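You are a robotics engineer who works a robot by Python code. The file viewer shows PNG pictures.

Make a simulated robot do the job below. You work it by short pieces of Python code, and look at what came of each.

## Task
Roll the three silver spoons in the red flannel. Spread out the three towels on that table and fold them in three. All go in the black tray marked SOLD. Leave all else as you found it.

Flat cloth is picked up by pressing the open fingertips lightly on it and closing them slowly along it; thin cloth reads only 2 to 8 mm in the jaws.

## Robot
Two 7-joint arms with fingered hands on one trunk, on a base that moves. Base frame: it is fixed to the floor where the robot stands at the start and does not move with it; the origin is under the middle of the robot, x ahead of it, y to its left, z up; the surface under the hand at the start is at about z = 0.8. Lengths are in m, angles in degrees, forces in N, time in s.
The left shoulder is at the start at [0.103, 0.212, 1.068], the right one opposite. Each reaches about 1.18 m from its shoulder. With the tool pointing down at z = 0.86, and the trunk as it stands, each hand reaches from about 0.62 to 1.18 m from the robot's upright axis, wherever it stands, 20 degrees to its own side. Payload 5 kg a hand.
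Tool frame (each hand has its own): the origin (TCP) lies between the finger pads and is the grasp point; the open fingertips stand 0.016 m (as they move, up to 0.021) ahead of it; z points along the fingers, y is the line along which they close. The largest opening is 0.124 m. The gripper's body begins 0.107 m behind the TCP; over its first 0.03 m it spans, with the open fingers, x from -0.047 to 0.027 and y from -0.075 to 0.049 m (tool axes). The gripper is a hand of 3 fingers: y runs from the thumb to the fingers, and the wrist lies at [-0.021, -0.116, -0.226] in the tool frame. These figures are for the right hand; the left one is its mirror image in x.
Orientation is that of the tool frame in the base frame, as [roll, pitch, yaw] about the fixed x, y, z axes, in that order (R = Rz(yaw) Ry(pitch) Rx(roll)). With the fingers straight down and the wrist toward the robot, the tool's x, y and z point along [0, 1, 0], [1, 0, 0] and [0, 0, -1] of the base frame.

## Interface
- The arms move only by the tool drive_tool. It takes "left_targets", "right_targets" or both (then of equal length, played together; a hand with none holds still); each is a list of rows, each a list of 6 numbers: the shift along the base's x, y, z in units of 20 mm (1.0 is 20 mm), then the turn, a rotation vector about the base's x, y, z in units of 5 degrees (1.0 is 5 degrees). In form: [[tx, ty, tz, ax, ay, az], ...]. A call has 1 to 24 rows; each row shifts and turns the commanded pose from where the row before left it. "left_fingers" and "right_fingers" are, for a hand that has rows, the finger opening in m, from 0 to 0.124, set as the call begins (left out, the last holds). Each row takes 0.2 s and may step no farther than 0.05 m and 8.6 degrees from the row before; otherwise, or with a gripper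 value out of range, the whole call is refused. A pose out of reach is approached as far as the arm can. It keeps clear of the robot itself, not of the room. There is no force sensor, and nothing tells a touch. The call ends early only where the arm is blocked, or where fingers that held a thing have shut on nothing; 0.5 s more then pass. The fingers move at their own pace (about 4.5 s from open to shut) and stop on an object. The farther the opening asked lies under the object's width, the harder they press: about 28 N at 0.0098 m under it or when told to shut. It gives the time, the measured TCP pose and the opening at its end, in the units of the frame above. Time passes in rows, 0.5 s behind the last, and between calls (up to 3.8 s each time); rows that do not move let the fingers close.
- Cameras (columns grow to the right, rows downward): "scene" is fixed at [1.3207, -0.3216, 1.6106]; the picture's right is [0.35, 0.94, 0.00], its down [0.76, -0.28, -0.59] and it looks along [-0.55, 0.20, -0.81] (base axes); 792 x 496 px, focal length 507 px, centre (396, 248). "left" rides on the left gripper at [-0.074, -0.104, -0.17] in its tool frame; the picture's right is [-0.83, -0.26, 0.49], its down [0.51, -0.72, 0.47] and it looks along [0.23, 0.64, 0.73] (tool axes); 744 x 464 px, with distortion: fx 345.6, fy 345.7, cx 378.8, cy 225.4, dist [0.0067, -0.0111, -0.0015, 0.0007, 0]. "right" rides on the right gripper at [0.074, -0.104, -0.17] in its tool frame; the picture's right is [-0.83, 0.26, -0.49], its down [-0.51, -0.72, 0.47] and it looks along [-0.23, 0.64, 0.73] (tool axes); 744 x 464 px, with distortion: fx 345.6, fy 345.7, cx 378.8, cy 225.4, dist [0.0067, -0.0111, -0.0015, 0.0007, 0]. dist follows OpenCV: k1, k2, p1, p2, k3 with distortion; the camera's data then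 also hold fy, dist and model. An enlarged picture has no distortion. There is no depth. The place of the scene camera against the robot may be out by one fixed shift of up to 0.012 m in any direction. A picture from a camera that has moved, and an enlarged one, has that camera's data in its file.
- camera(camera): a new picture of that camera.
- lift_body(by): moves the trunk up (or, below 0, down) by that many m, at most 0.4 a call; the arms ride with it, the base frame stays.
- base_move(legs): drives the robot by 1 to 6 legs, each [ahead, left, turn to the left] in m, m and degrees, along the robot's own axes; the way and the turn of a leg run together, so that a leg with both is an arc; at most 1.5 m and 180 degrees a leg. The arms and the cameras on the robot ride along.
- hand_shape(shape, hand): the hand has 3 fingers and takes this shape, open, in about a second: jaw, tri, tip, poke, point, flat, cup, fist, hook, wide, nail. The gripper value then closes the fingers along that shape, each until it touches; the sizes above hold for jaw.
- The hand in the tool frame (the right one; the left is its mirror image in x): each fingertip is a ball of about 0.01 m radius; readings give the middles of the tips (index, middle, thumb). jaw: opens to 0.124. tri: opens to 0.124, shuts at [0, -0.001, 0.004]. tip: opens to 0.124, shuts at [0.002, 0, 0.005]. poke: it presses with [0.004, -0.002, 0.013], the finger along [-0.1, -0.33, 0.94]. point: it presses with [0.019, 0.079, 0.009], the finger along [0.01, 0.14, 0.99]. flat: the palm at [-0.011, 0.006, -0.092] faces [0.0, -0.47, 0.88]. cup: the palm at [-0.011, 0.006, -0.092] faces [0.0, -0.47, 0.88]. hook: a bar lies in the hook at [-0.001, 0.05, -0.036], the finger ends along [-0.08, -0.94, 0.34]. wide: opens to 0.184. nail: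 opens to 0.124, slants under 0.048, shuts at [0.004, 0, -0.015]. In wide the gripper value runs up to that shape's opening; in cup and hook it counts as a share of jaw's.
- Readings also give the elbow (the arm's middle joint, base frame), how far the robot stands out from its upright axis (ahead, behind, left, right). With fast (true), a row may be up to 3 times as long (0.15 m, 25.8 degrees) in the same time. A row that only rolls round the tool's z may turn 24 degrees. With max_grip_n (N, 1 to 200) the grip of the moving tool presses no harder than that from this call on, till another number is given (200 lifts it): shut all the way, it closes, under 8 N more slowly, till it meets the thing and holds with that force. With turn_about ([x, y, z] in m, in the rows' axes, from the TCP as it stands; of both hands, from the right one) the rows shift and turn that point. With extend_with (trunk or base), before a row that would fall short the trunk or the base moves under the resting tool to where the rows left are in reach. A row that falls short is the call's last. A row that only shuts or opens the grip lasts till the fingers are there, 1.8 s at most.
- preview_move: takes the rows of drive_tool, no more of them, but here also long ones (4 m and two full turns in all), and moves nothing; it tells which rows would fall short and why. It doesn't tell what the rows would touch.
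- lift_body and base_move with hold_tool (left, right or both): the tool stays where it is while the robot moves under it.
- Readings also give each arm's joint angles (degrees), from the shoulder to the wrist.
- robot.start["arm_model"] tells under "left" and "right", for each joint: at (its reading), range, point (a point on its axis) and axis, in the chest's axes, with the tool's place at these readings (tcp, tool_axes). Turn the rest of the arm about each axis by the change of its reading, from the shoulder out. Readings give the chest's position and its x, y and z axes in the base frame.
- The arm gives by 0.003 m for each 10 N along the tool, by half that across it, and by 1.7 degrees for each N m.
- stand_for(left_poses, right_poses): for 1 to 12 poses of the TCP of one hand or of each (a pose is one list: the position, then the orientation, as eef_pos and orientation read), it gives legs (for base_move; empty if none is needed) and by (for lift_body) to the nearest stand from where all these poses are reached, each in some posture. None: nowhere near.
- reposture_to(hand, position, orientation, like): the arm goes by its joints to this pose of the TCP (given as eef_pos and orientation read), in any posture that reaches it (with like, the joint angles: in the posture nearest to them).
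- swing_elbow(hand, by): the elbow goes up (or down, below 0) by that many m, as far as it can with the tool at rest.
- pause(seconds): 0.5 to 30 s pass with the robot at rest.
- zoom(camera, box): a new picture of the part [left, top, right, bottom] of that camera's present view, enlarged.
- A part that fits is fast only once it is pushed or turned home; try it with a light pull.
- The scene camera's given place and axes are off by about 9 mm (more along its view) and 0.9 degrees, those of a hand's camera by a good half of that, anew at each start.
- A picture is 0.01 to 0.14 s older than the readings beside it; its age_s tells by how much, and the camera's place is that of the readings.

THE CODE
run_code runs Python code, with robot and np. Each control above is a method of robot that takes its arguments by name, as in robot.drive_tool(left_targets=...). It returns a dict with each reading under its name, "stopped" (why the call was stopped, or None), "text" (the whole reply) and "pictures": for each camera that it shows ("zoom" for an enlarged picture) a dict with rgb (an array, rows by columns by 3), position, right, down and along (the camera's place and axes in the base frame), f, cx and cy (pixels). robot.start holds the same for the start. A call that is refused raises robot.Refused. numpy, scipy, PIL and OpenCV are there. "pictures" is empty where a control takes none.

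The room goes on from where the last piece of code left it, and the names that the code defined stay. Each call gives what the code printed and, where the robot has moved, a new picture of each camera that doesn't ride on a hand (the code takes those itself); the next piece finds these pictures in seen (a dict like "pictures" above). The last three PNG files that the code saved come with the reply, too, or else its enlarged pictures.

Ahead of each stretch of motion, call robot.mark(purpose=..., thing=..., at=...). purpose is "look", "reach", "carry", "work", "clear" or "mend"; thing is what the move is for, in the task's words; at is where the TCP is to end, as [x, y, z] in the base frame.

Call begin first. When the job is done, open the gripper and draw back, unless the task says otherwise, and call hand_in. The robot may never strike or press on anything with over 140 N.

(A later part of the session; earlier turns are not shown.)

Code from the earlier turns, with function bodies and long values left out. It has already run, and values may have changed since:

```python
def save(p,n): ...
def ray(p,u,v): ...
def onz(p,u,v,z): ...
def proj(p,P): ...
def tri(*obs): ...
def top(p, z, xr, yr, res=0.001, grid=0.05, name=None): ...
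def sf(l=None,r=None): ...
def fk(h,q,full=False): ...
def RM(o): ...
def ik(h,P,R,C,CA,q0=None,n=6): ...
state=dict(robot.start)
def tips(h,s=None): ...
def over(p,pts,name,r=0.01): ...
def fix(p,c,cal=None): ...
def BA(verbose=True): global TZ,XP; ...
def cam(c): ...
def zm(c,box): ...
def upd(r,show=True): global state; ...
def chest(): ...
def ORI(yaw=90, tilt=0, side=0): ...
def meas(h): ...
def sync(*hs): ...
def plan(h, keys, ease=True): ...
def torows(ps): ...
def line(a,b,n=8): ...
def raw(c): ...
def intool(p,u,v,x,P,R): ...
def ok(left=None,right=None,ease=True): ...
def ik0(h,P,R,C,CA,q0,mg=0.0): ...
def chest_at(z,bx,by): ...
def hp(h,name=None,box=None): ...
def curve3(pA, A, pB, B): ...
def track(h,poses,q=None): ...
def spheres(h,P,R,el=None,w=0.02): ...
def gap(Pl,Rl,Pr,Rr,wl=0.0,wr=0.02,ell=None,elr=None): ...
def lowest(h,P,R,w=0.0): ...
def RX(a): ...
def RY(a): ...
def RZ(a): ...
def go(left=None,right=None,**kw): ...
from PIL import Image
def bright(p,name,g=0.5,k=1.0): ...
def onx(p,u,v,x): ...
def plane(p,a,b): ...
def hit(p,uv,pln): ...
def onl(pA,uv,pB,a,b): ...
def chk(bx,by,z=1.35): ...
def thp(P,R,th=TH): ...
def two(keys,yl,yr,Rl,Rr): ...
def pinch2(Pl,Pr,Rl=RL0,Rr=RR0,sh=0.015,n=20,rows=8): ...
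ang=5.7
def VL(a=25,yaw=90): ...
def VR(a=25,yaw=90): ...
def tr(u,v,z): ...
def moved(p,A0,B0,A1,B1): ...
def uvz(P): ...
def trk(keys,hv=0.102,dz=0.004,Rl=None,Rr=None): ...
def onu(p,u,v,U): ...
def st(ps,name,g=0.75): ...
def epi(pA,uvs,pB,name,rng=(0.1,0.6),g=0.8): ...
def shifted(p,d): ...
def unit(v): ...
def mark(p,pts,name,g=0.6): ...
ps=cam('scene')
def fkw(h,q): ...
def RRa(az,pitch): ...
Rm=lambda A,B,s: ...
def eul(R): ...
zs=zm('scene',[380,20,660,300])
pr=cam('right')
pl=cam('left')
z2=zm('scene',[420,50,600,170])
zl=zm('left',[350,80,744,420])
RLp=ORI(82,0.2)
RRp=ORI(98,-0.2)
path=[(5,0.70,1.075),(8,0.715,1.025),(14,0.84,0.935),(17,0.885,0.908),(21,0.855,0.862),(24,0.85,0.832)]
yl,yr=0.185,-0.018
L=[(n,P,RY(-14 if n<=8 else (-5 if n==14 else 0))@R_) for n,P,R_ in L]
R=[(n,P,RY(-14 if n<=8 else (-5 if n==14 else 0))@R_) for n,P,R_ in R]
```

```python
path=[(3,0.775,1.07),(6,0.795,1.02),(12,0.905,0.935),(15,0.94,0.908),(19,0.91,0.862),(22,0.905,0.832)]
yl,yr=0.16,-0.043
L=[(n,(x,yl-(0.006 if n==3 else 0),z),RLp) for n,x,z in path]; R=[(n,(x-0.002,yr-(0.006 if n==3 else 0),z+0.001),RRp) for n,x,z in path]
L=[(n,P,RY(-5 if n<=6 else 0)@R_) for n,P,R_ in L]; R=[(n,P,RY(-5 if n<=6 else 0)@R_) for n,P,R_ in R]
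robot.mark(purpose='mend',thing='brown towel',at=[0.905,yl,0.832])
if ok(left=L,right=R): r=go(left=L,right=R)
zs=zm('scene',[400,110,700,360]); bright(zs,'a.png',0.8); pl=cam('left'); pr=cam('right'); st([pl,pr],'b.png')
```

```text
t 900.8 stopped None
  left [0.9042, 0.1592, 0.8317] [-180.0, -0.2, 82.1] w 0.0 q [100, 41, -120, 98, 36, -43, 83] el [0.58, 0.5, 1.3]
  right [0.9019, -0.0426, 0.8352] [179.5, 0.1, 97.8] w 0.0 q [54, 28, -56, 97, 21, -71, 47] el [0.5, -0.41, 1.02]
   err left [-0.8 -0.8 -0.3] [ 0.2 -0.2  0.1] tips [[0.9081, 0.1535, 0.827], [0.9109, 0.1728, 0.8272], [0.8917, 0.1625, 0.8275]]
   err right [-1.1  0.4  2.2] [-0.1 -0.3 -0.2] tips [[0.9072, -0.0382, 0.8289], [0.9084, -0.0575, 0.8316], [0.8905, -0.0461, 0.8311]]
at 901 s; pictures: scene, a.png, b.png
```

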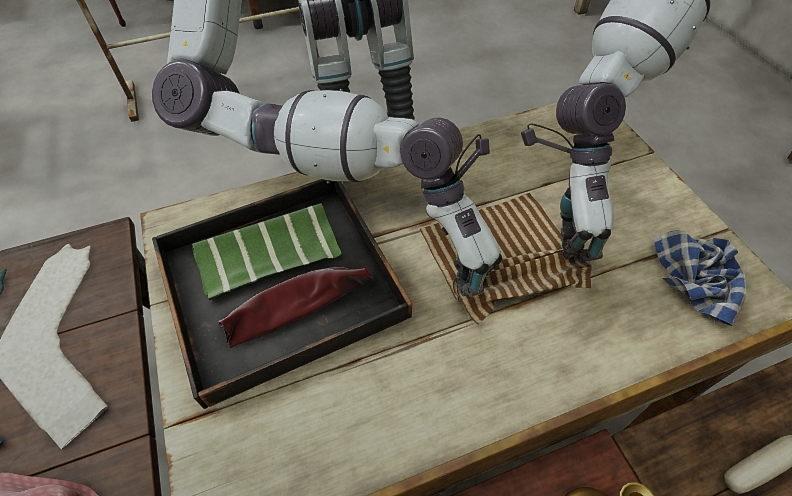

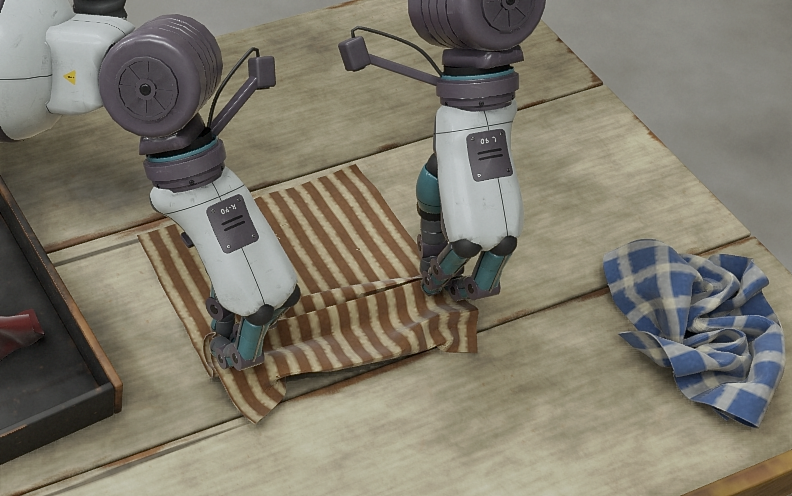

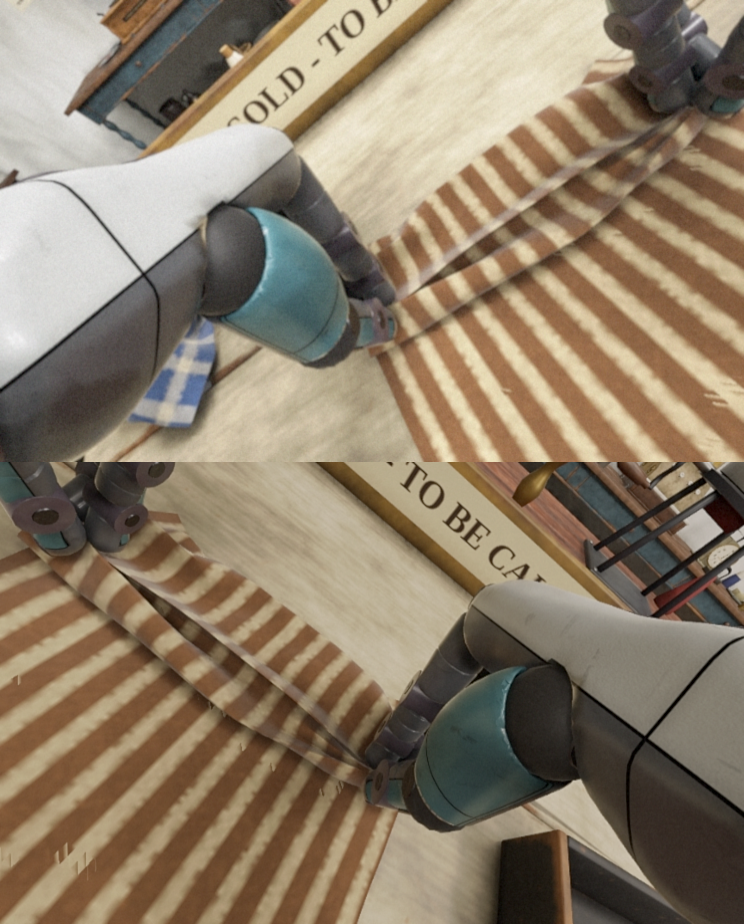

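```python
z2=zm('scene',[450,225,610,330]); bright(z2,'a.png',0.7); top(zs,0.804,(0.65,1.05),(-0.12,0.26),0.0006,name='b.png')
```

```text
at 901 s; pictures: a.png, b.png
```

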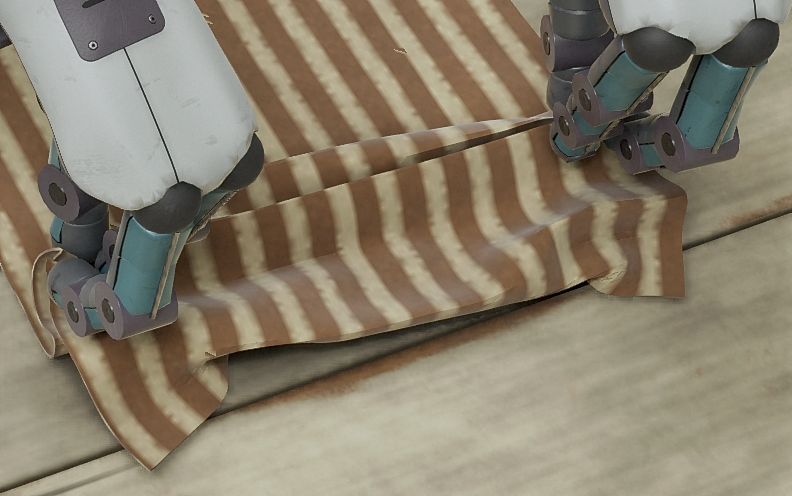

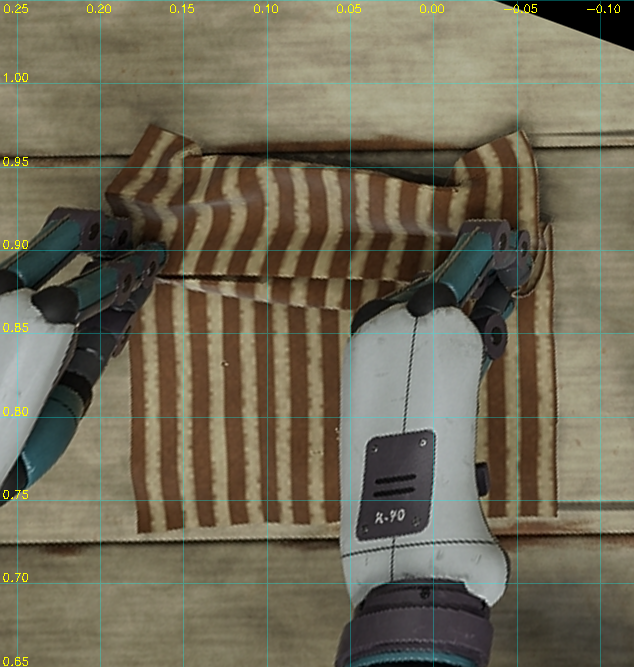

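```python
L=[(7,(0.968,yl,0.829),RLp)]; R=[(7,(0.968,yr,0.829),RRp)]
if ok(left=L,right=R): r=go(left=L,right=R)
zs=zm('scene',[420,150,700,380]); bright(zs,'a.png',0.7); top(zs,0.804,(0.65,1.12),(-0.12,0.26),0.0006,name='b.png')
```

```text
t 903.0 stopped None
  left [0.9677, 0.16, 0.8291] [179.9, -0.2, 82.1] w 0.0 q [101, 36, -122, 87, 43, -37, 77] el [0.61, 0.47, 1.3]
  right [0.9671, -0.0421, 0.8308] [179.5, 0.1, 97.8] w 0.0 q [59, 24, -56, 85, 24, -66, 42] el [0.53, -0.38, 1.04]
   err left [-0.3  0.   0.1] [ 0.2 -0.3  0.1] tips [[0.9716, 0.1543, 0.8244], [0.9744, 0.1736, 0.8246], [0.9552, 0.1633, 0.8249]]
   err right [-0.9  0.9  1.8] [-0.1 -0.3 -0.2] tips [[0.9724, -0.0377, 0.8245], [0.9736, -0.057, 0.8272], [0.9557, -0.0456, 0.8267]]
at 903 s; pictures: scene, a.png, b.png
```

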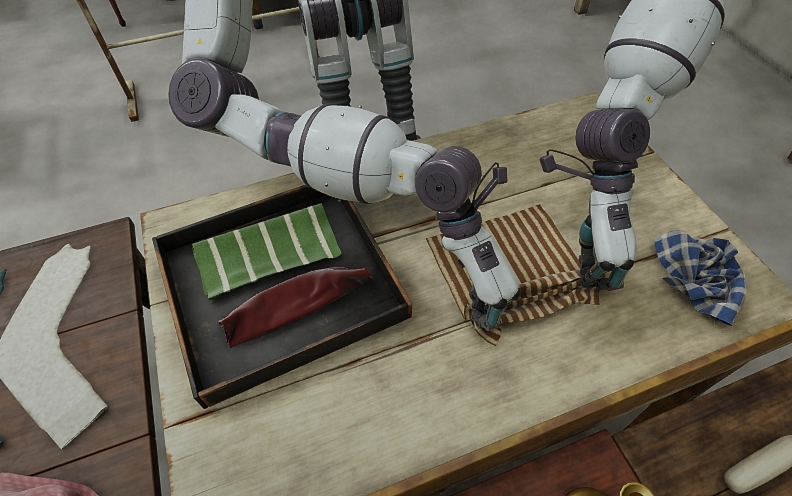

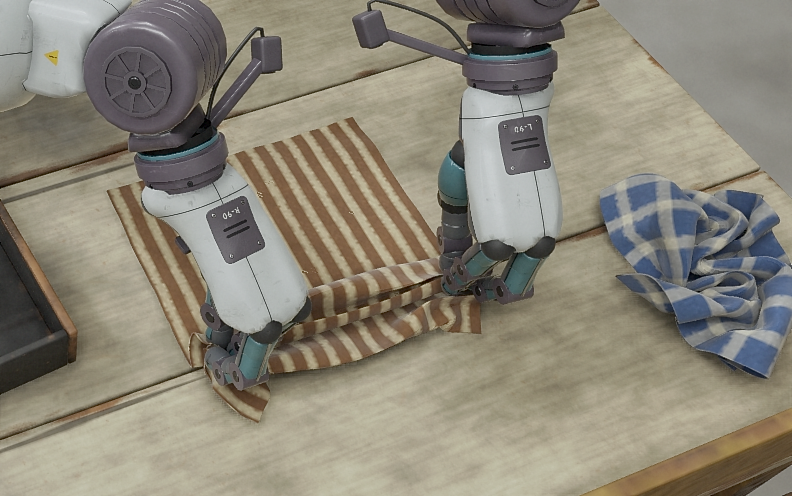

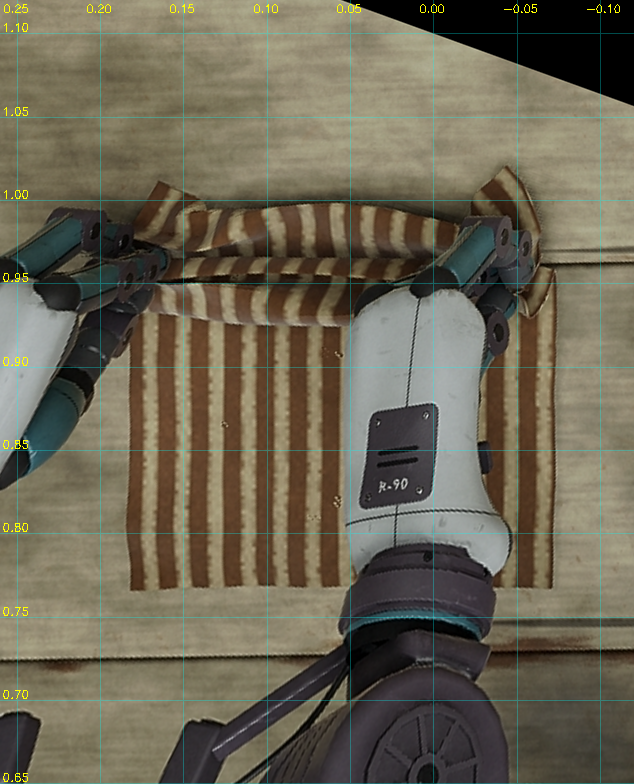

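```python
L=[(3,(0.985,yl,0.858),RLp),(7,(1.025,yl,0.858),RLp),(11,(1.06,yl,0.838),RLp)]; R=[(n,(P[0],yr,P[2]),RRp) for n,P,_ in L]
if ok(left=L,right=R): r=go(left=L,right=R)
zs=zm('scene',[420,170,700,400]); bright(zs,'a.png',0.7); top(zs,0.804,(0.7,1.15),(-0.12,0.26),0.0006,name='b.png')
```

```text
t 905.8 stopped None
  left [1.0597, 0.1592, 0.8381] [179.9, -0.2, 82.1] w 0.0 q [101, 28, -123, 69, 61, -30, 62] el [0.64, 0.41, 1.3]
  right [1.0589, -0.0422, 0.8402] [179.6, 0.1, 97.8] w 0.0 q [66, 18, -55, 67, 28, -60, 34] el [0.58, -0.32, 1.07]
   err left [-0.3 -0.8  0.1] [ 0.2 -0.3  0.1] tips [[1.0636, 0.1535, 0.8334], [1.0664, 0.1728, 0.8336], [1.0472, 0.1625, 0.8339]]
   err right [-1.1  0.8  2.2] [-0.1 -0.2 -0.2] tips [[1.0642, -0.0379, 0.8339], [1.0654, -0.0571, 0.8366], [1.0475, -0.0457, 0.8361]]
at 906 s; pictures: scene, a.png, b.png
```

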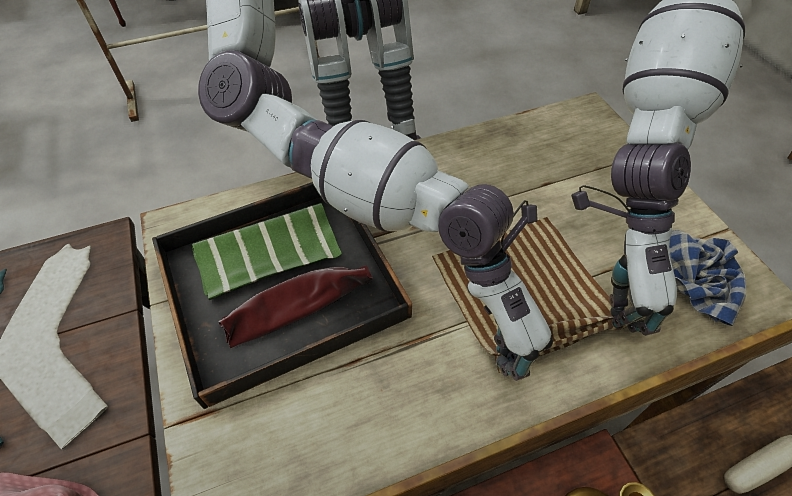

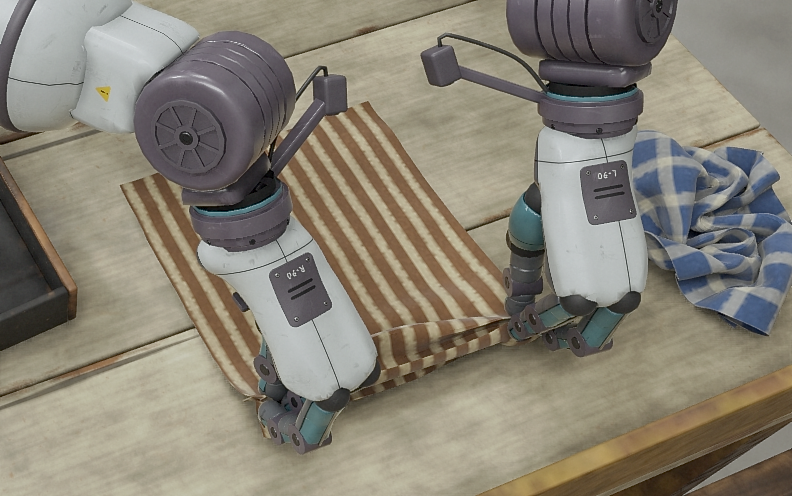

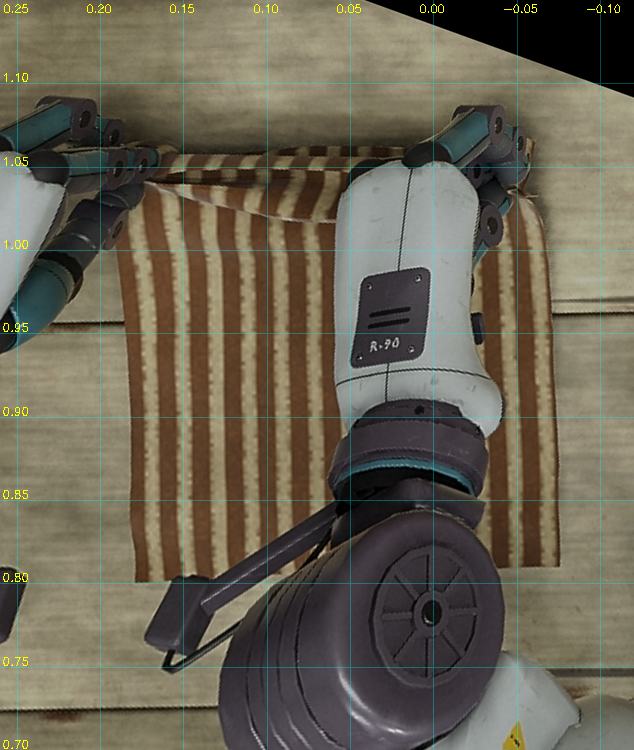

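```python
robot.mark(purpose='reach',thing='brown towel',at=[0.93,0.158,0.815])
L=[(3,(1.062,yl+0.003,0.842),RLp),(7,(1.055,yl+0.008,0.895),RLp),(14,(0.93,0.159,0.875),RLp)]
R=[(3,(1.062,yr-0.003,0.842),RRp),(7,(1.055,yr-0.008,0.895),RRp),(14,(0.935,-0.049,0.875),RRp)]
if ok(left=L,right=R): r=go(left=L,right=R,lf=0.055,rf=0.055)
zs=zm('scene',[400,170,700,400]); bright(zs,'a.png',0.7); pl=cam('left'); pr=cam('right')
a=top(pl,0.804,(0.76,1.12),(0.03,0.26),0.0006); b=top(pr,0.804,(0.76,1.12),(-0.14,0.09),0.0006); c=top(zs,0.804,(0.76,1.12),(-0.12,0.24),0.0006); Image.fromarray(np.hstack([a,b,c])).save('b.png')
```

```text
t 909.1 stopped None
  left [0.9295, 0.1596, 0.8743] [-179.9, 0.0, 82.1] w 0.0532 q [106, 40, -122, 97, 43, -42, 80] el [0.59, 0.5, 1.33]
  right [0.9332, -0.0482, 0.8771] [179.4, 0.2, 97.8] w 0.0554 q [59, 28, -55, 95, 25, -72, 44] el [0.52, -0.4, 1.05]
   err left [-0.5  0.6 -0.7] [-0.  -0.1  0.1] tips [[0.9659, 0.147, 0.8696], [0.968, 0.1692, 0.8693], [0.8911, 0.1646, 0.8703]]
   err right [-1.8  0.8  2.1] [-0.1 -0.4 -0.2] tips [[0.9696, -0.0341, 0.8725], [0.9723, -0.0577, 0.8718], [0.896, -0.0533, 0.8741]]
at 909 s; pictures: scene, a.png, b.png
```

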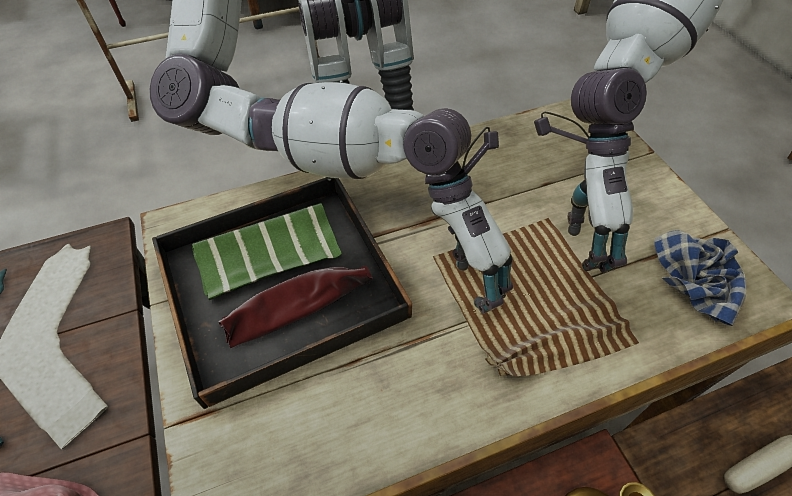

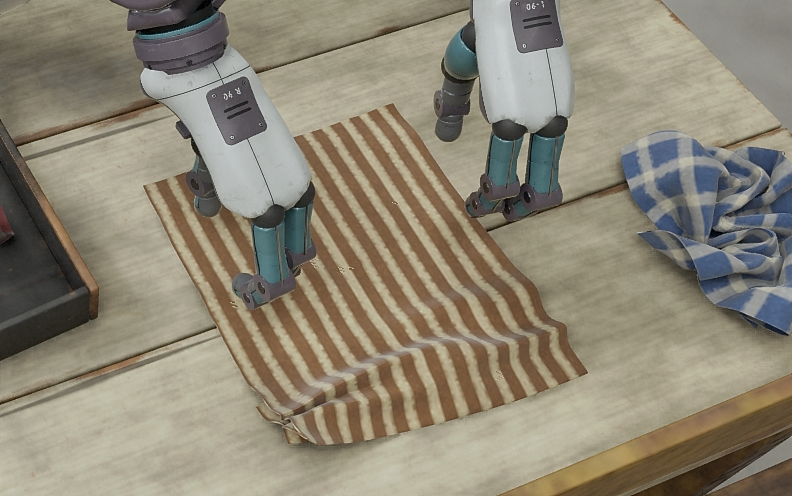

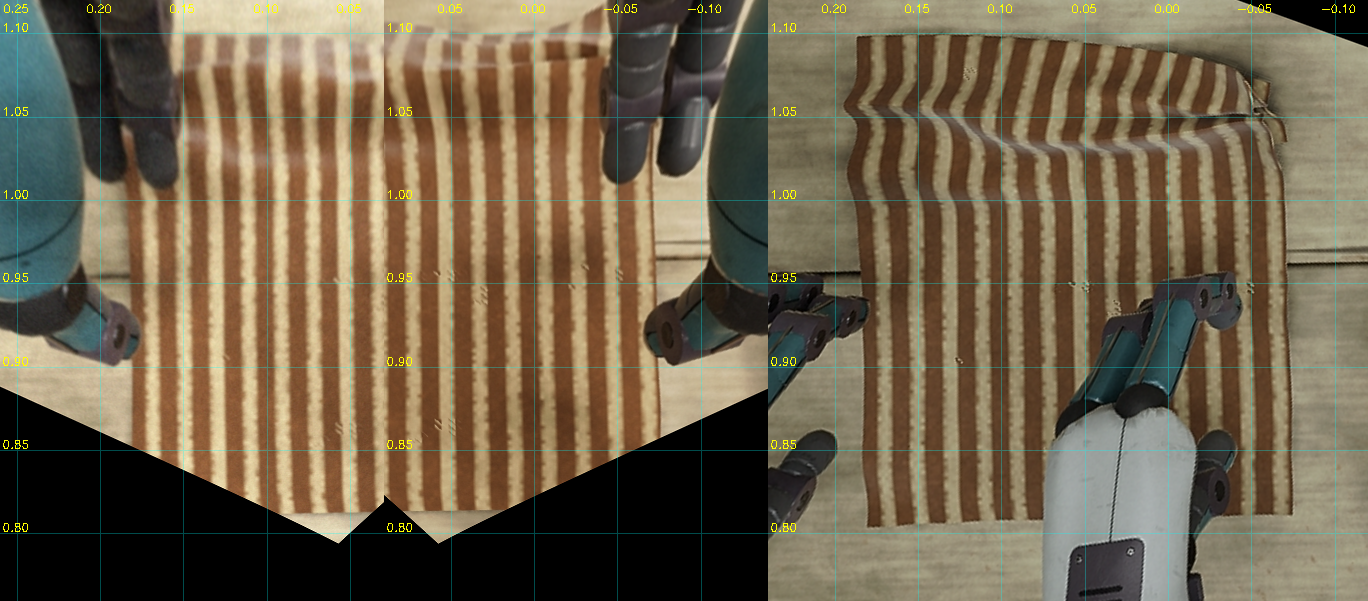

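```python
RLp=ORI(82,0.3); RRp=ORI(98,-0.2)
Plp=np.array((0.934,0.157,0.8146)); Prp=np.array((0.941,-0.049,0.8166))
r=go(left=[(3,Plp+[0,0,0.018],RLp),(6,Plp,RLp)],right=[(3,Prp+[0,0,0.018],RRp),(6,Prp,RRp)])
```

```text
t 910.7 stopped None
  left [0.9333, 0.1571, 0.8155] [180.0, 0.0, 82.1] w 0.0535 q [100, 37, -122, 92, 38, -39, 82] el [0.6, 0.48, 1.29]
  right [0.9402, -0.0479, 0.8211] [179.4, 0.1, 97.8] w 0.0554 q [57, 26, -57, 89, 23, -67, 44] el [0.51, -0.39, 1.03]
   err left [-0.7  0.1  0.9] [-0.  -0.3  0.1] tips [[0.9697, 0.1445, 0.8109], [0.9718, 0.1667, 0.8106], [0.8949, 0.1621, 0.8114]]
   err right [-0.8  1.1  4.5] [-0.  -0.4 -0.2] tips [[0.9756, -0.034, 0.8162], [0.9793, -0.0574, 0.8158], [0.9011, -0.0532, 0.8178]]
at 911 s; pictures: scene
```

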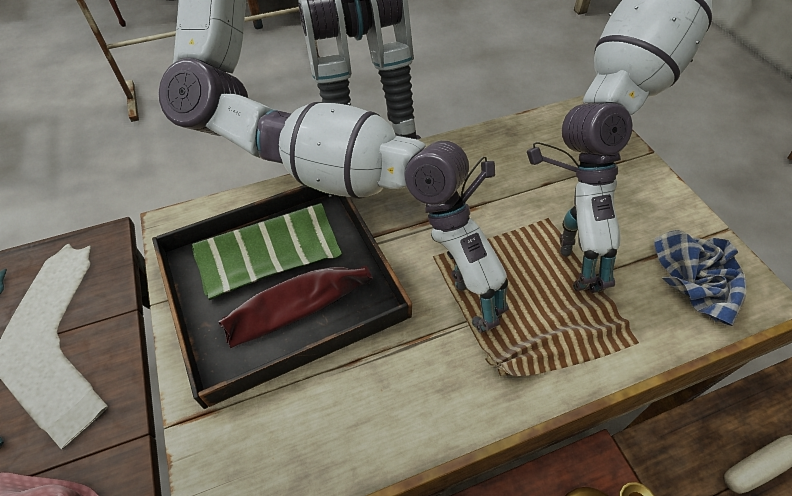

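```python
r=go(left=[(2,None,None)],right=[(2,None,None)],lf=0.028,rf=0.028,max_grip_n=20)
zs=zm('scene',[400,170,700,400]); bright(zs,'a.png',0.7); pl=cam('left'); pr=cam('right'); st([pl,pr],'b.png'); top(zs,0.804,(0.76,1.12),(-0.12,0.24),0.0006,name='c.png')
```

```text
t 913.1 stopped None
  left [0.9336, 0.1571, 0.8152] [-179.9, 0.1, 82.1] w 0.0191 q [100, 37, -122, 92, 38, -39, 82] el [0.6, 0.48, 1.29]
  right [0.9403, -0.0482, 0.8209] [179.5, 0.1, 97.8] w 0.0187 q [57, 26, -57, 89, 23, -67, 44] el [0.51, -0.39, 1.03]
   err left [-0.4  0.1  0.6] [-0.1 -0.2  0.1] tips [[0.9477, 0.1464, 0.8112], [0.9545, 0.1693, 0.8105], [0.9158, 0.1603, 0.8123]]
   err right [-0.7  0.8  4.3] [-0.1 -0.3 -0.2] tips [[0.9554, -0.0386, 0.8159], [0.96, -0.0605, 0.8177], [0.9234, -0.0514, 0.818]]
at 913 s; pictures: scene, a.png, b.png, c.png
```

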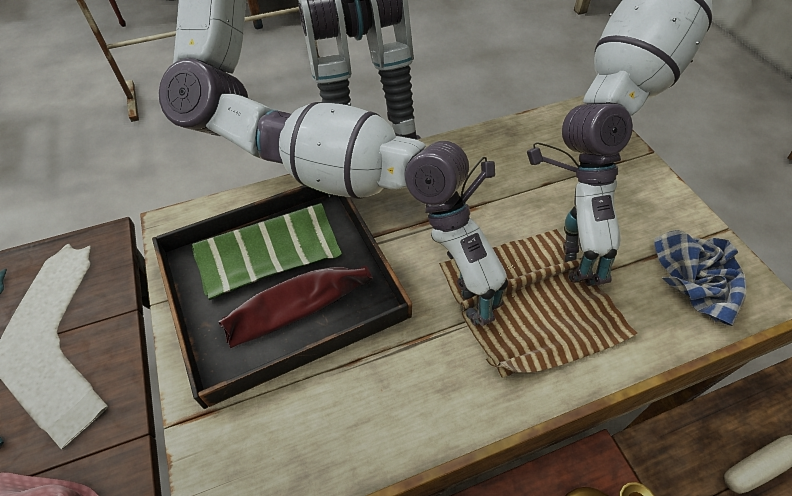

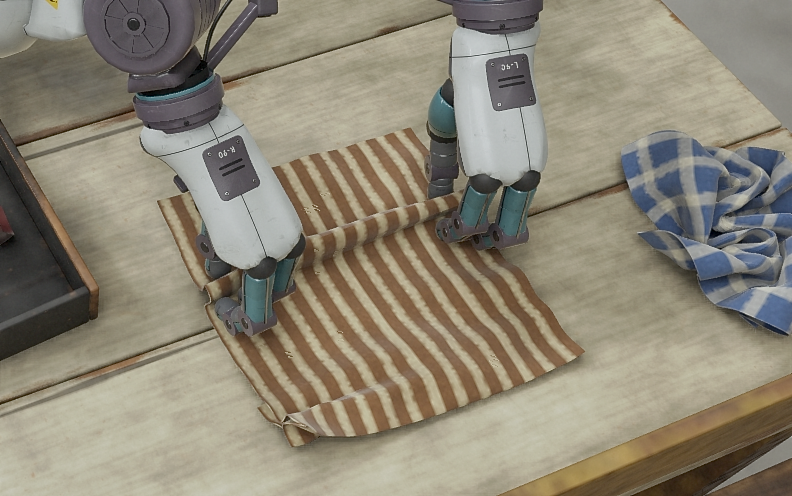

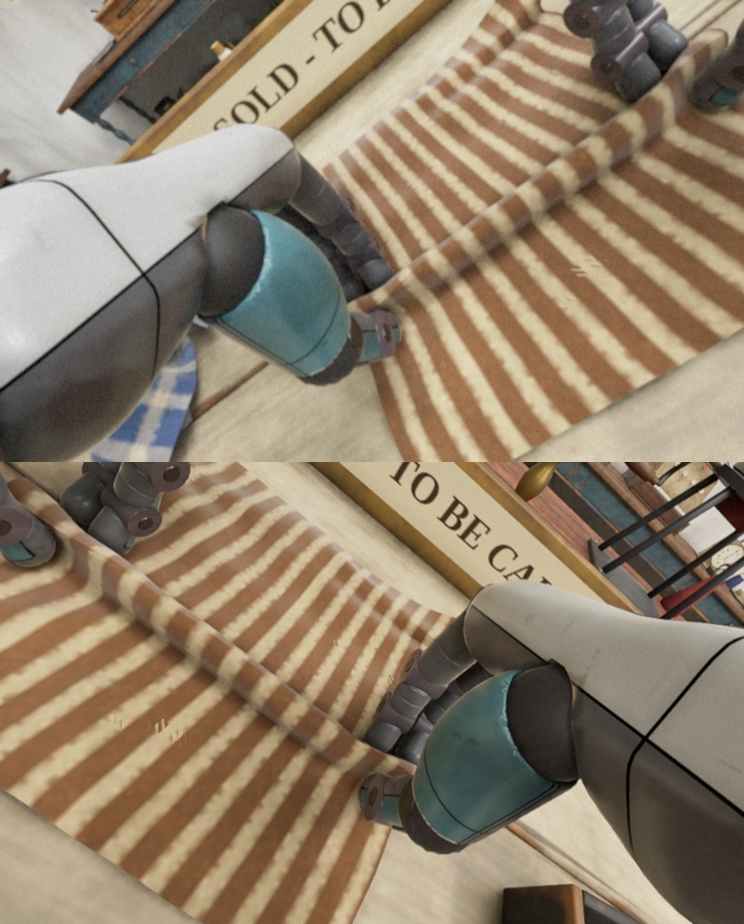

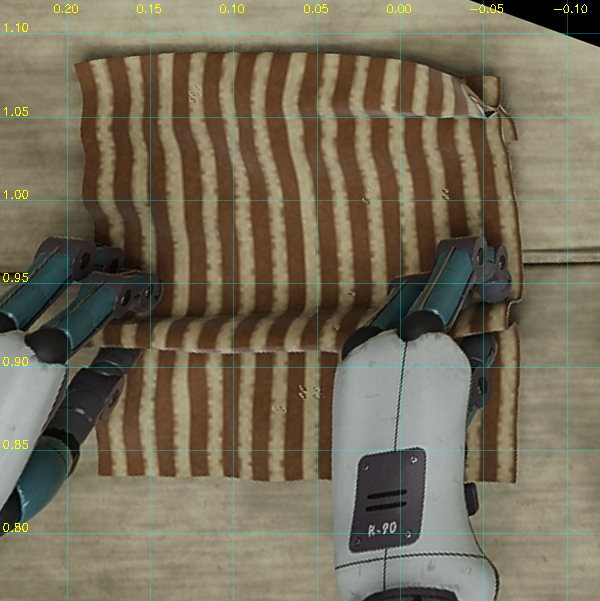

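```python
r=go(left=[(2,None,None)],right=[(2,None,None)],lf=0.0,rf=0.0,max_grip_n=20)
RLp=ORI(82,0); RRp=ORI(98,0)
robot.mark(purpose='work',thing='brown towel',at=[0.90,0.12,1.15])
L=[(3,(0.935,0.157,0.86),RLp),(8,(0.945,0.15,1.02),RLp),(13,(0.90,0.10,1.15),RZ(2)@RLp)]
R=[(3,(0.941,-0.049,0.861),RRp),(8,(0.951,-0.056,1.02),RRp),(13,(0.912,-0.106,1.149),RZ(2)@RRp)]
if ok(left=L,right=R): r=go(left=L,right=R)
```

```text
t 914.2 stopped None
  left [0.9335, 0.1563, 0.8142] [-179.9, 0.1, 82.1] w 0.0099 q [100, 37, -122, 92, 38, -39, 82] el [0.6, 0.48, 1.29]
  right [0.94, -0.0479, 0.8196] [179.5, 0.1, 97.9] w 0.0097 q [57, 26, -57, 89, 23, -67, 44] el [0.51, -0.39, 1.03]
   err left [-0.5 -0.7 -0.4] [-0.1 -0.2  0.1] tips [[0.9437, 0.1474, 0.8104], [0.9454, 0.1702, 0.8115], [0.9258, 0.1562, 0.8136]]
   err right [-1.   1.1  3. ] [-0.1 -0.3 -0.1] tips [[0.9501, -0.0383, 0.8172], [0.9519, -0.0619, 0.8171], [0.9315, -0.0482, 0.8193]]
t 918.0 stopped None
  left [0.8991, 0.0994, 1.1495] [-179.9, -0.2, 83.9] w 0.0037 q [129, 40, -117, 109, 68, -58, 72] el [0.56, 0.5, 1.49]
  right [0.911, -0.1056, 1.1512] [179.7, 0.1, 99.8] w 0.0029 q [74, 34, -45, 107, 44, -94, 40] el [0.57, -0.45, 1.16]
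   err left [-0.9 -0.6 -0.5] [ 0.2  0.1 -0.1] tips [[0.9088, 0.0904, 1.1442], [0.9087, 0.1144, 1.1458], [0.8905, 0.0991, 1.1474]]
   err right [-1.   0.4  2.2] [-0.  -0.3 -0.2] tips [[0.9194, -0.0954, 1.1461], [0.9205, -0.1192, 1.1483], [0.902, -0.1063, 1.1485]]
at 918 s; pictures: scene
```

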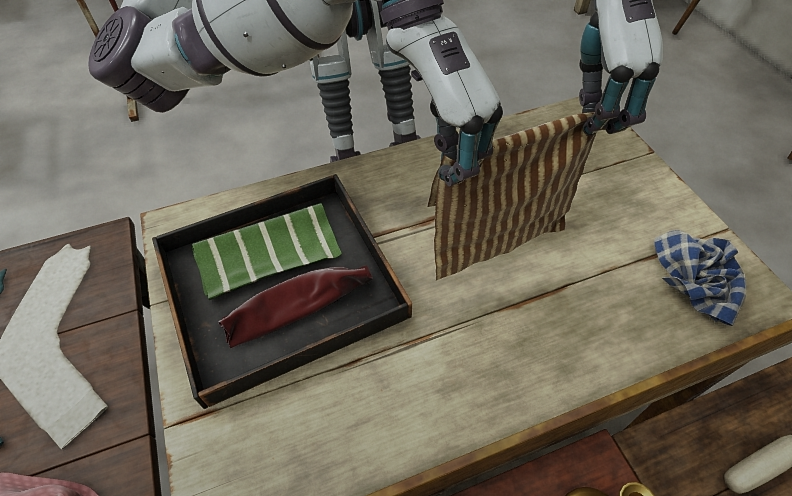

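```python
zs=zm('scene',[380,60,680,340]); pr=cam('right'); pl=cam('left'); bright(zs,'a.png',0.8); st([pl,pr],'b.png')
```

```text
at 919 s; pictures: a.png, b.png
```

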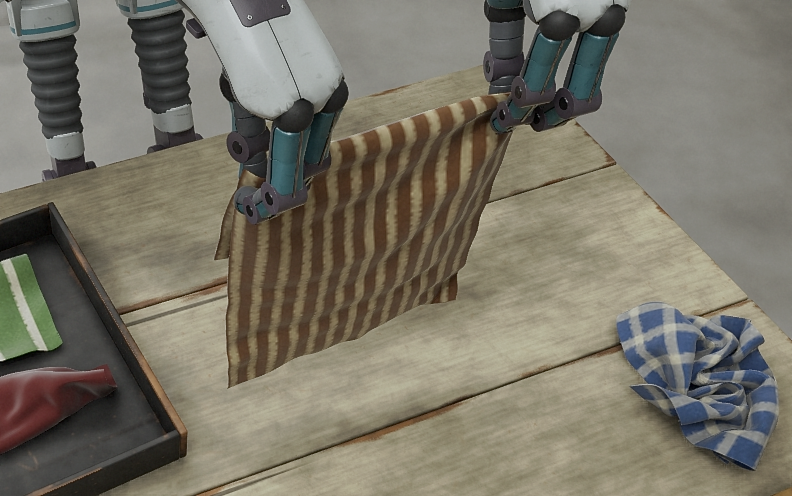

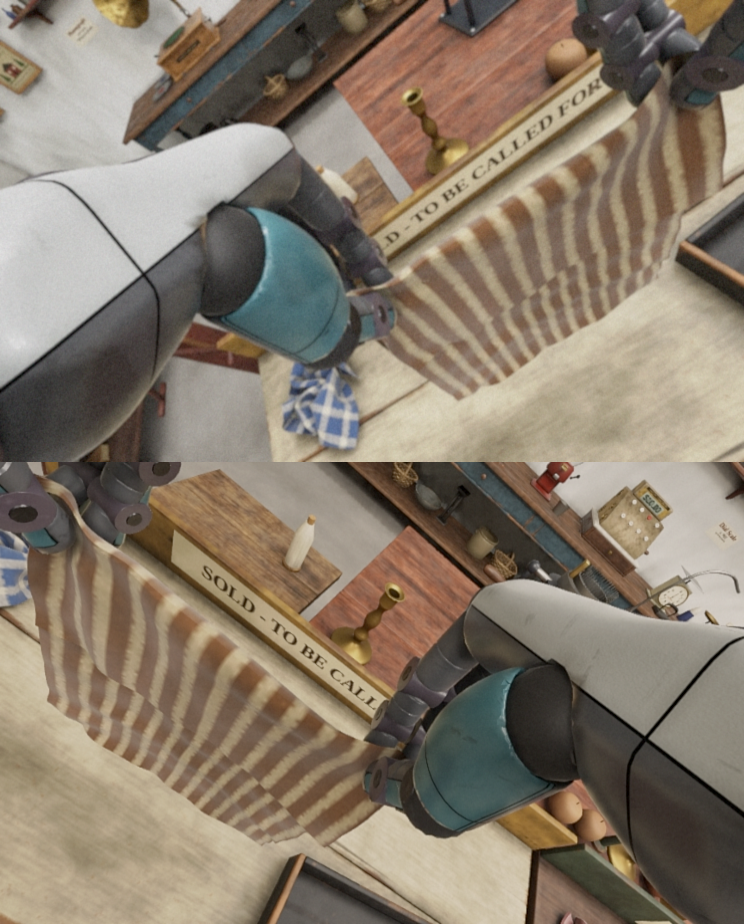

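```python
print('longR',tri((zs,229,387),(pr,268,384)),tri((zs,229,387),(pl,672,258)))
print('longL',tri((zs,456,300),(pl,458,399)),tri((zs,456,300),(pr,52,241)))
print('shortR',tri((zs,216,260),(pr,330,382)),tri((zs,216,260),(pl,722,205)))
zl=zm('left',[370,260,560,420]); zr=zm('right',[0,60,190,290]); st([zl,zr],'a.png')
z2=zm('scene',[170,170,420,370]); bright(z2,'b.png',0.8)
for uv in [(193,242),(208,298),(323,205),(341,255)]: print(uvz(onz(ps,*uv,0.822)).round(3) if hasattr(uvz(onz(ps,*uv,0.822)),'round') else uvz(onz(ps,*uv,0.822)))
```

```text
longR (array([ 0.9029, -0.1122,  0.88  ]), [0.0023, 0.0023]) (array([ 0.9081, -0.1198,  0.8955]), [0.0069, 0.0069])
longL (array([0.8934, 0.1419, 0.8907]), [0.0035, 0.0035]) (array([0.8902, 0.1472, 0.8872]), [0.0058, 0.0058])
shortR (array([ 0.8877, -0.1257,  1.0529]), [0.0008, 0.0008]) (array([ 0.8774, -0.1197,  1.0387]), [0.0004, 0.0004])
[-0.091 -0.124  0.822]
[ 0.045 -0.127  0.822]
[-0.07   0.133  0.822]
[0.061 0.12  0.822]
at 919 s; pictures: a.png, b.png
```

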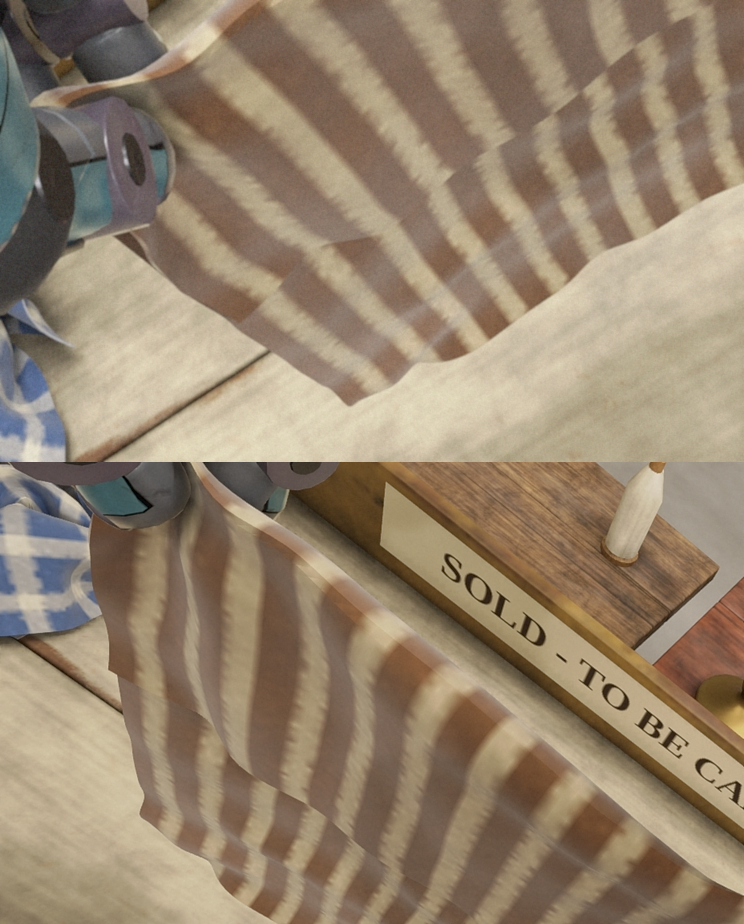

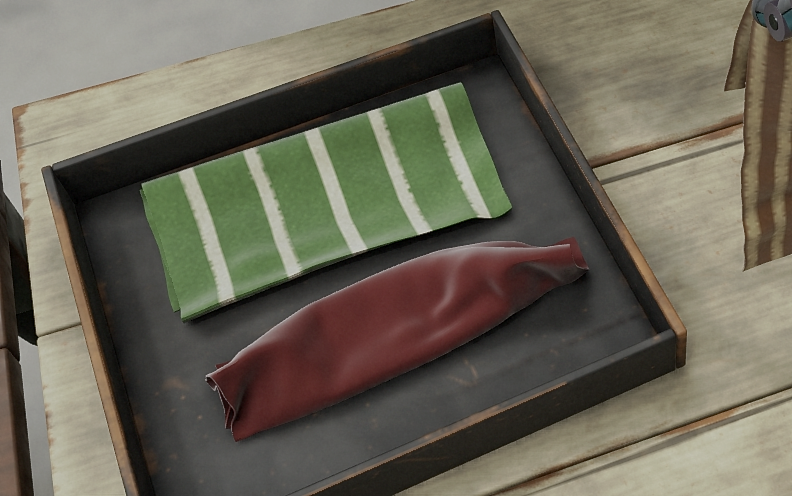

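```python
RLt=RZ(ang)@ORI(82,0); RRt=RZ(ang)@ORI(98,0)
def wallgap(h,P,R,w):
    best=9
    for p,r_ in spheres(h,np.array(P),R,None,w):
        u,v,z=uvz(p)
        dn=np.hypot(max(0,u+0.096,-0.108-u),max(0,z-0.853))-r_
        ds=np.hypot(max(0,0.175-abs(v),abs(v)-0.187),max(0,z-0.853))-r_
        best=min(best,dn,ds)
    return round(float(best),4)
S=0.822
for lean in (0,-10,-20):
    keys=[(4,-0.072,S+0.29),(7,-0.055,S+0.262),(16,0.042,S+0.165),(19,0.049,S+0.145),(23,0.021,S+0.126,lean*0.25),(28,-0.022,S+0.085,lean*0.6),(33,-0.055,S+0.047,lean),(36,-0.062,S+0.042,lean)]
    L,R=trk(keys,hv=0.103,dz=0.002)
    print('lean',lean,[wallgap('left',P,R_,0.0) for n,P,R_ in L[-2:]],wallgap('left',L[-1][1],L[-1][2],0.016))
    track('left',[(P,R_) for n,P,R_ in (L[0],L[3],L[-1])]); track('right',[(P,R_) for n,P,R_ in (R[0],R[3],R[-1])])
    L0=[(10,)+L[0][1:]]+[(n+10,P,R_) for n,P,R_ in L[1:]]; R0=[(10,)+R[0][1:]]+[(n+10,P,R_) for n,P,R_ in R[1:]]
    print(ok(left=L0,right=R0))
```

```text
lean 0 [0.0228, 0.0143] 0.0072
left [ 0.632 -0.271  1.112] 0.0 [ 125   -4 -105  115   69  -84  120] [0.65 0.14 1.5 ]
left [ 0.753 -0.259  0.967] 0.0 [ 110   -1 -114  101   53  -76  112] [0.68 0.17 1.37]
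left [ 0.642 -0.27   0.864] 0.0 [ 101   -7 -120  105   44  -82  125] [0.67 0.12 1.3 ]
right [ 0.653 -0.476  1.114] 0.0 [  19   42   32  128   61 -105   -3] [ 0.26 -0.54  1.  ]
right [ 0.773 -0.464  0.969] 0.0 [ 22  35  16 112  47 -88 -11] [ 0.28 -0.49  0.97]
right [ 0.663 -0.475  0.866] 0.0 [  3  29  25 118  47 -79 -19] [ 0.15 -0.45  0.94]
True
lean -10 [0.0203, 0.012] 0.0058
left [ 0.632 -0.271  1.112] 0.0 [ 125   -4 -105  115   69  -84  120] [0.65 0.14 1.5 ]
left [ 0.753 -0.259  0.967] 0.0 [ 110   -1 -114  101   53  -76  112] [0.68 0.17 1.37]
left [ 0.642 -0.27   0.864] 0.0 [ 101  -11 -123  106   37  -89  130] [0.66 0.09 1.29]
right [ 0.653 -0.476  1.114] 0.0 [  19   42   32  128   61 -105   -3] [ 0.26 -0.54  1.  ]
right [ 0.773 -0.464  0.969] 0.0 [ 22  35  16 112  47 -88 -11] [ 0.28 -0.49  0.97]
right [ 0.663 -0.475  0.866] 0.0 [ -1  24  30 119  50 -70 -26] [ 0.11 -0.42  0.92]
True
lean -20 [0.016, 0.0076] 0.0022
left [ 0.632 -0.271  1.112] 0.0 [ 125   -4 -105  115   69  -84  120] [0.65 0.14 1.5 ]
left [ 0.753 -0.259  0.967] 0.0 [ 110   -1 -114  101   53  -76  112] [0.68 0.17 1.37]
left [ 0.642 -0.27   0.864] 0.0 [ 100  -15 -127  106   32  -97  135] [0.65 0.06 1.29]
right [ 0.653 -0.476  1.114] 0.0 [  19   42   32  128   61 -105   -3] [ 0.26 -0.54  1.  ]
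right [ 0.773 -0.464  0.969] 0.0 [ 22  35  16 112  47 -88 -11] [ 0.28 -0.49  0.97]
right [ 0.663 -0.475  0.866] 0.0 [ -3  19  33 119  56 -61 -35] [ 0.09 -0.38  0.91]
True
at 919 s; pictures: scene
```

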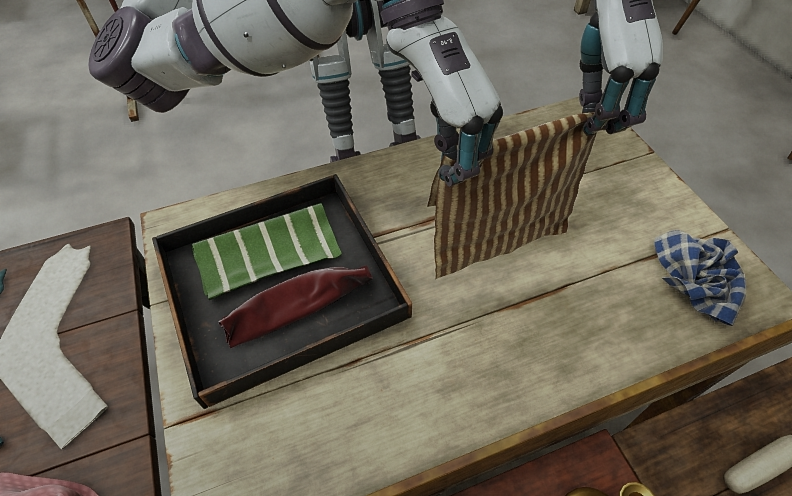

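```python
def trk2(keys,hv=0.103,dz=-0.002,dv=0.0):
    L=[];R=[]
    for n,u,z,al,ar in keys:
        Q=lambda a: RZ(ang)@RY(a)@RZ(-ang)
        L.append((n,tr(u+0.001,hv+dv,z),Q(al)@RLt)); R.append((n,tr(u+0.001,-hv+dv,z+dz),Q(ar)@RRt))
    return L,R
L,R=trk2([(11,-0.035,1.145,0,-9),(15,-0.06,1.115,0,-11)])
L=[(6,(0.79,-0.13,1.15),RZ(4)@RLp)]+L; R=[(6,(0.806,-0.335,1.148),RZ(4)@RY(-5)@RRp)]+R
robot.mark(purpose='carry',thing='brown towel',at=L[-1][1].round(3).tolist())
if ok(left=L,right=R): r=go(left=L,right=R)
```

```text
t 923.9 stopped None
  left [0.6442, -0.2694, 1.1149] [179.9, 0.2, 87.7] w 0.0037 q [117, -2, -100, 114, 64, -91, 116] el [0.67, 0.17, 1.44]
  right [0.6636, -0.4735, 1.1146] [169.2, 1.7, 103.4] w 0.0026 q [48, 113, -51, 131, 68, -21, 32] el [0.13, -0.66, 1.49]
   err left [ 0.1 -0.  -0.1] [-0.2 -0.1  0. ] tips [[0.6545, -0.2777, 1.1096], [0.6528, -0.2538, 1.1112], [0.6357, -0.2703, 1.1128]]
   err right [-0.9  0.9  1.6] [-0.2  0.1 -0.2] tips [[0.6721, -0.4627, 1.1112], [0.6743, -0.4864, 1.1134], [0.6553, -0.4748, 1.1102]]
at 924 s; pictures: scene
```

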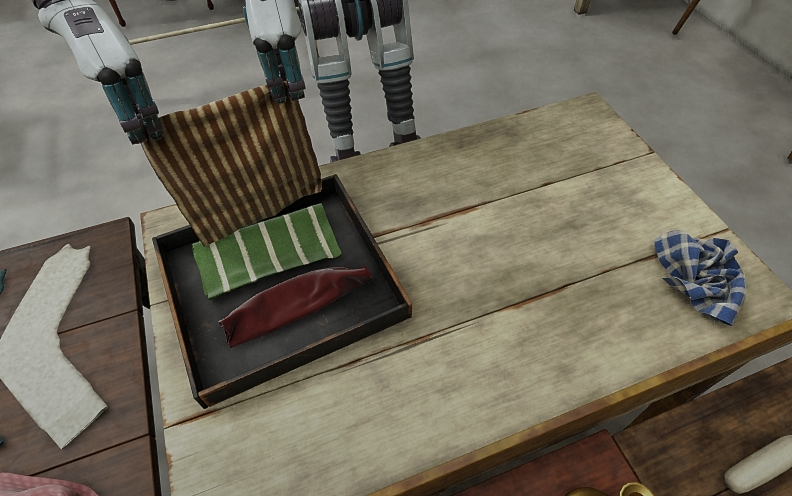

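```python
zs=zm('scene',[130,60,430,330]); pr=cam('right'); pl=cam('left'); bright(zs,'a.png',0.8); st([pl,pr],'b.png')
```

```text
at 925 s; pictures: a.png, b.png
```

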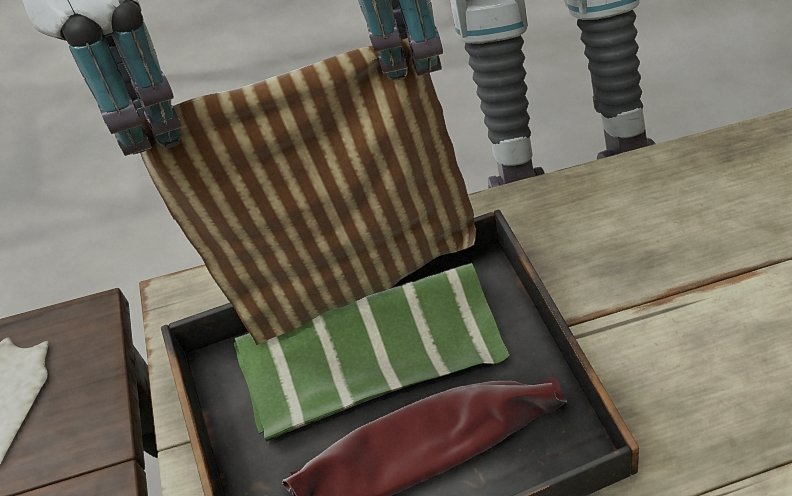

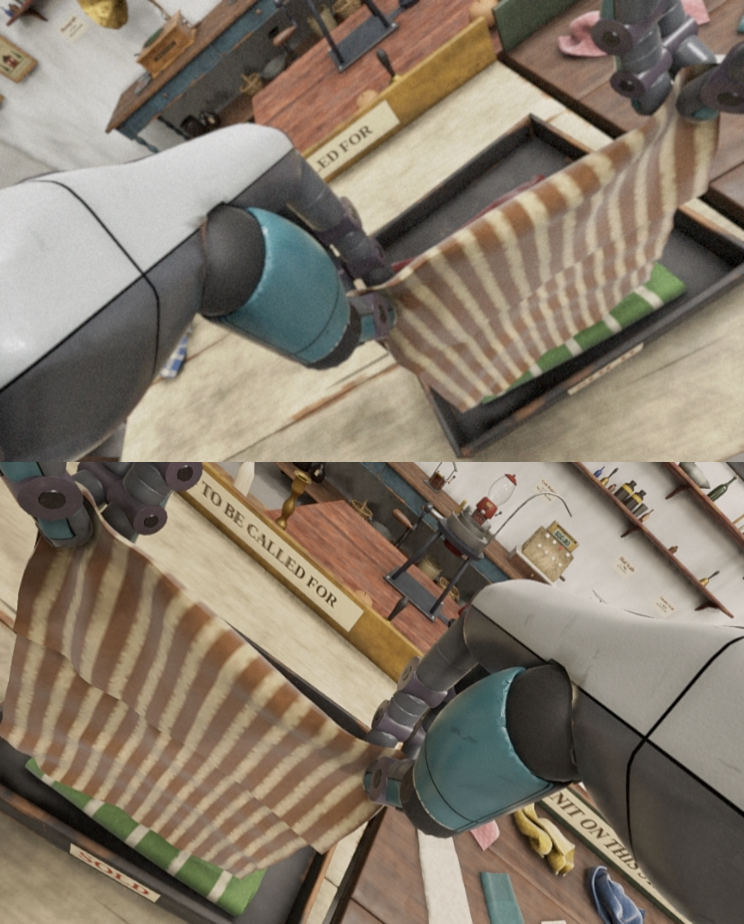

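```python
for a in [tri((zs,475,243),(pl,462,410)),tri((zs,258,344),(pr,236,415)),tri((zs,258,344),(pl,662,254))]: print(np.round(uvz(a[0]),3),a[1])
print(onz(ps,133,118,0.0),onz(ps,126,82,0.0), onz(ps,120,25,0.0))
print(state['right_elbow'] if 'right_elbow' in state else [k for k in state])
ps=cam('scene'); bright(ps,'a.png',0.8)
```

```text
[-0.072  0.144  0.856] [0.0049, 0.0049]
[-0.058 -0.102  0.834] [0.0026, 0.0026]
[-0.048 -0.114  0.852] [0.011, 0.011]
[-0.94485745 -0.87317051  0.        ] [-1.25203363 -0.89316856  0.        ] [-1.82403424 -0.90337409  0.        ]
[0.1319, -0.6601, 1.49]
at 926 s; pictures: a.png
```

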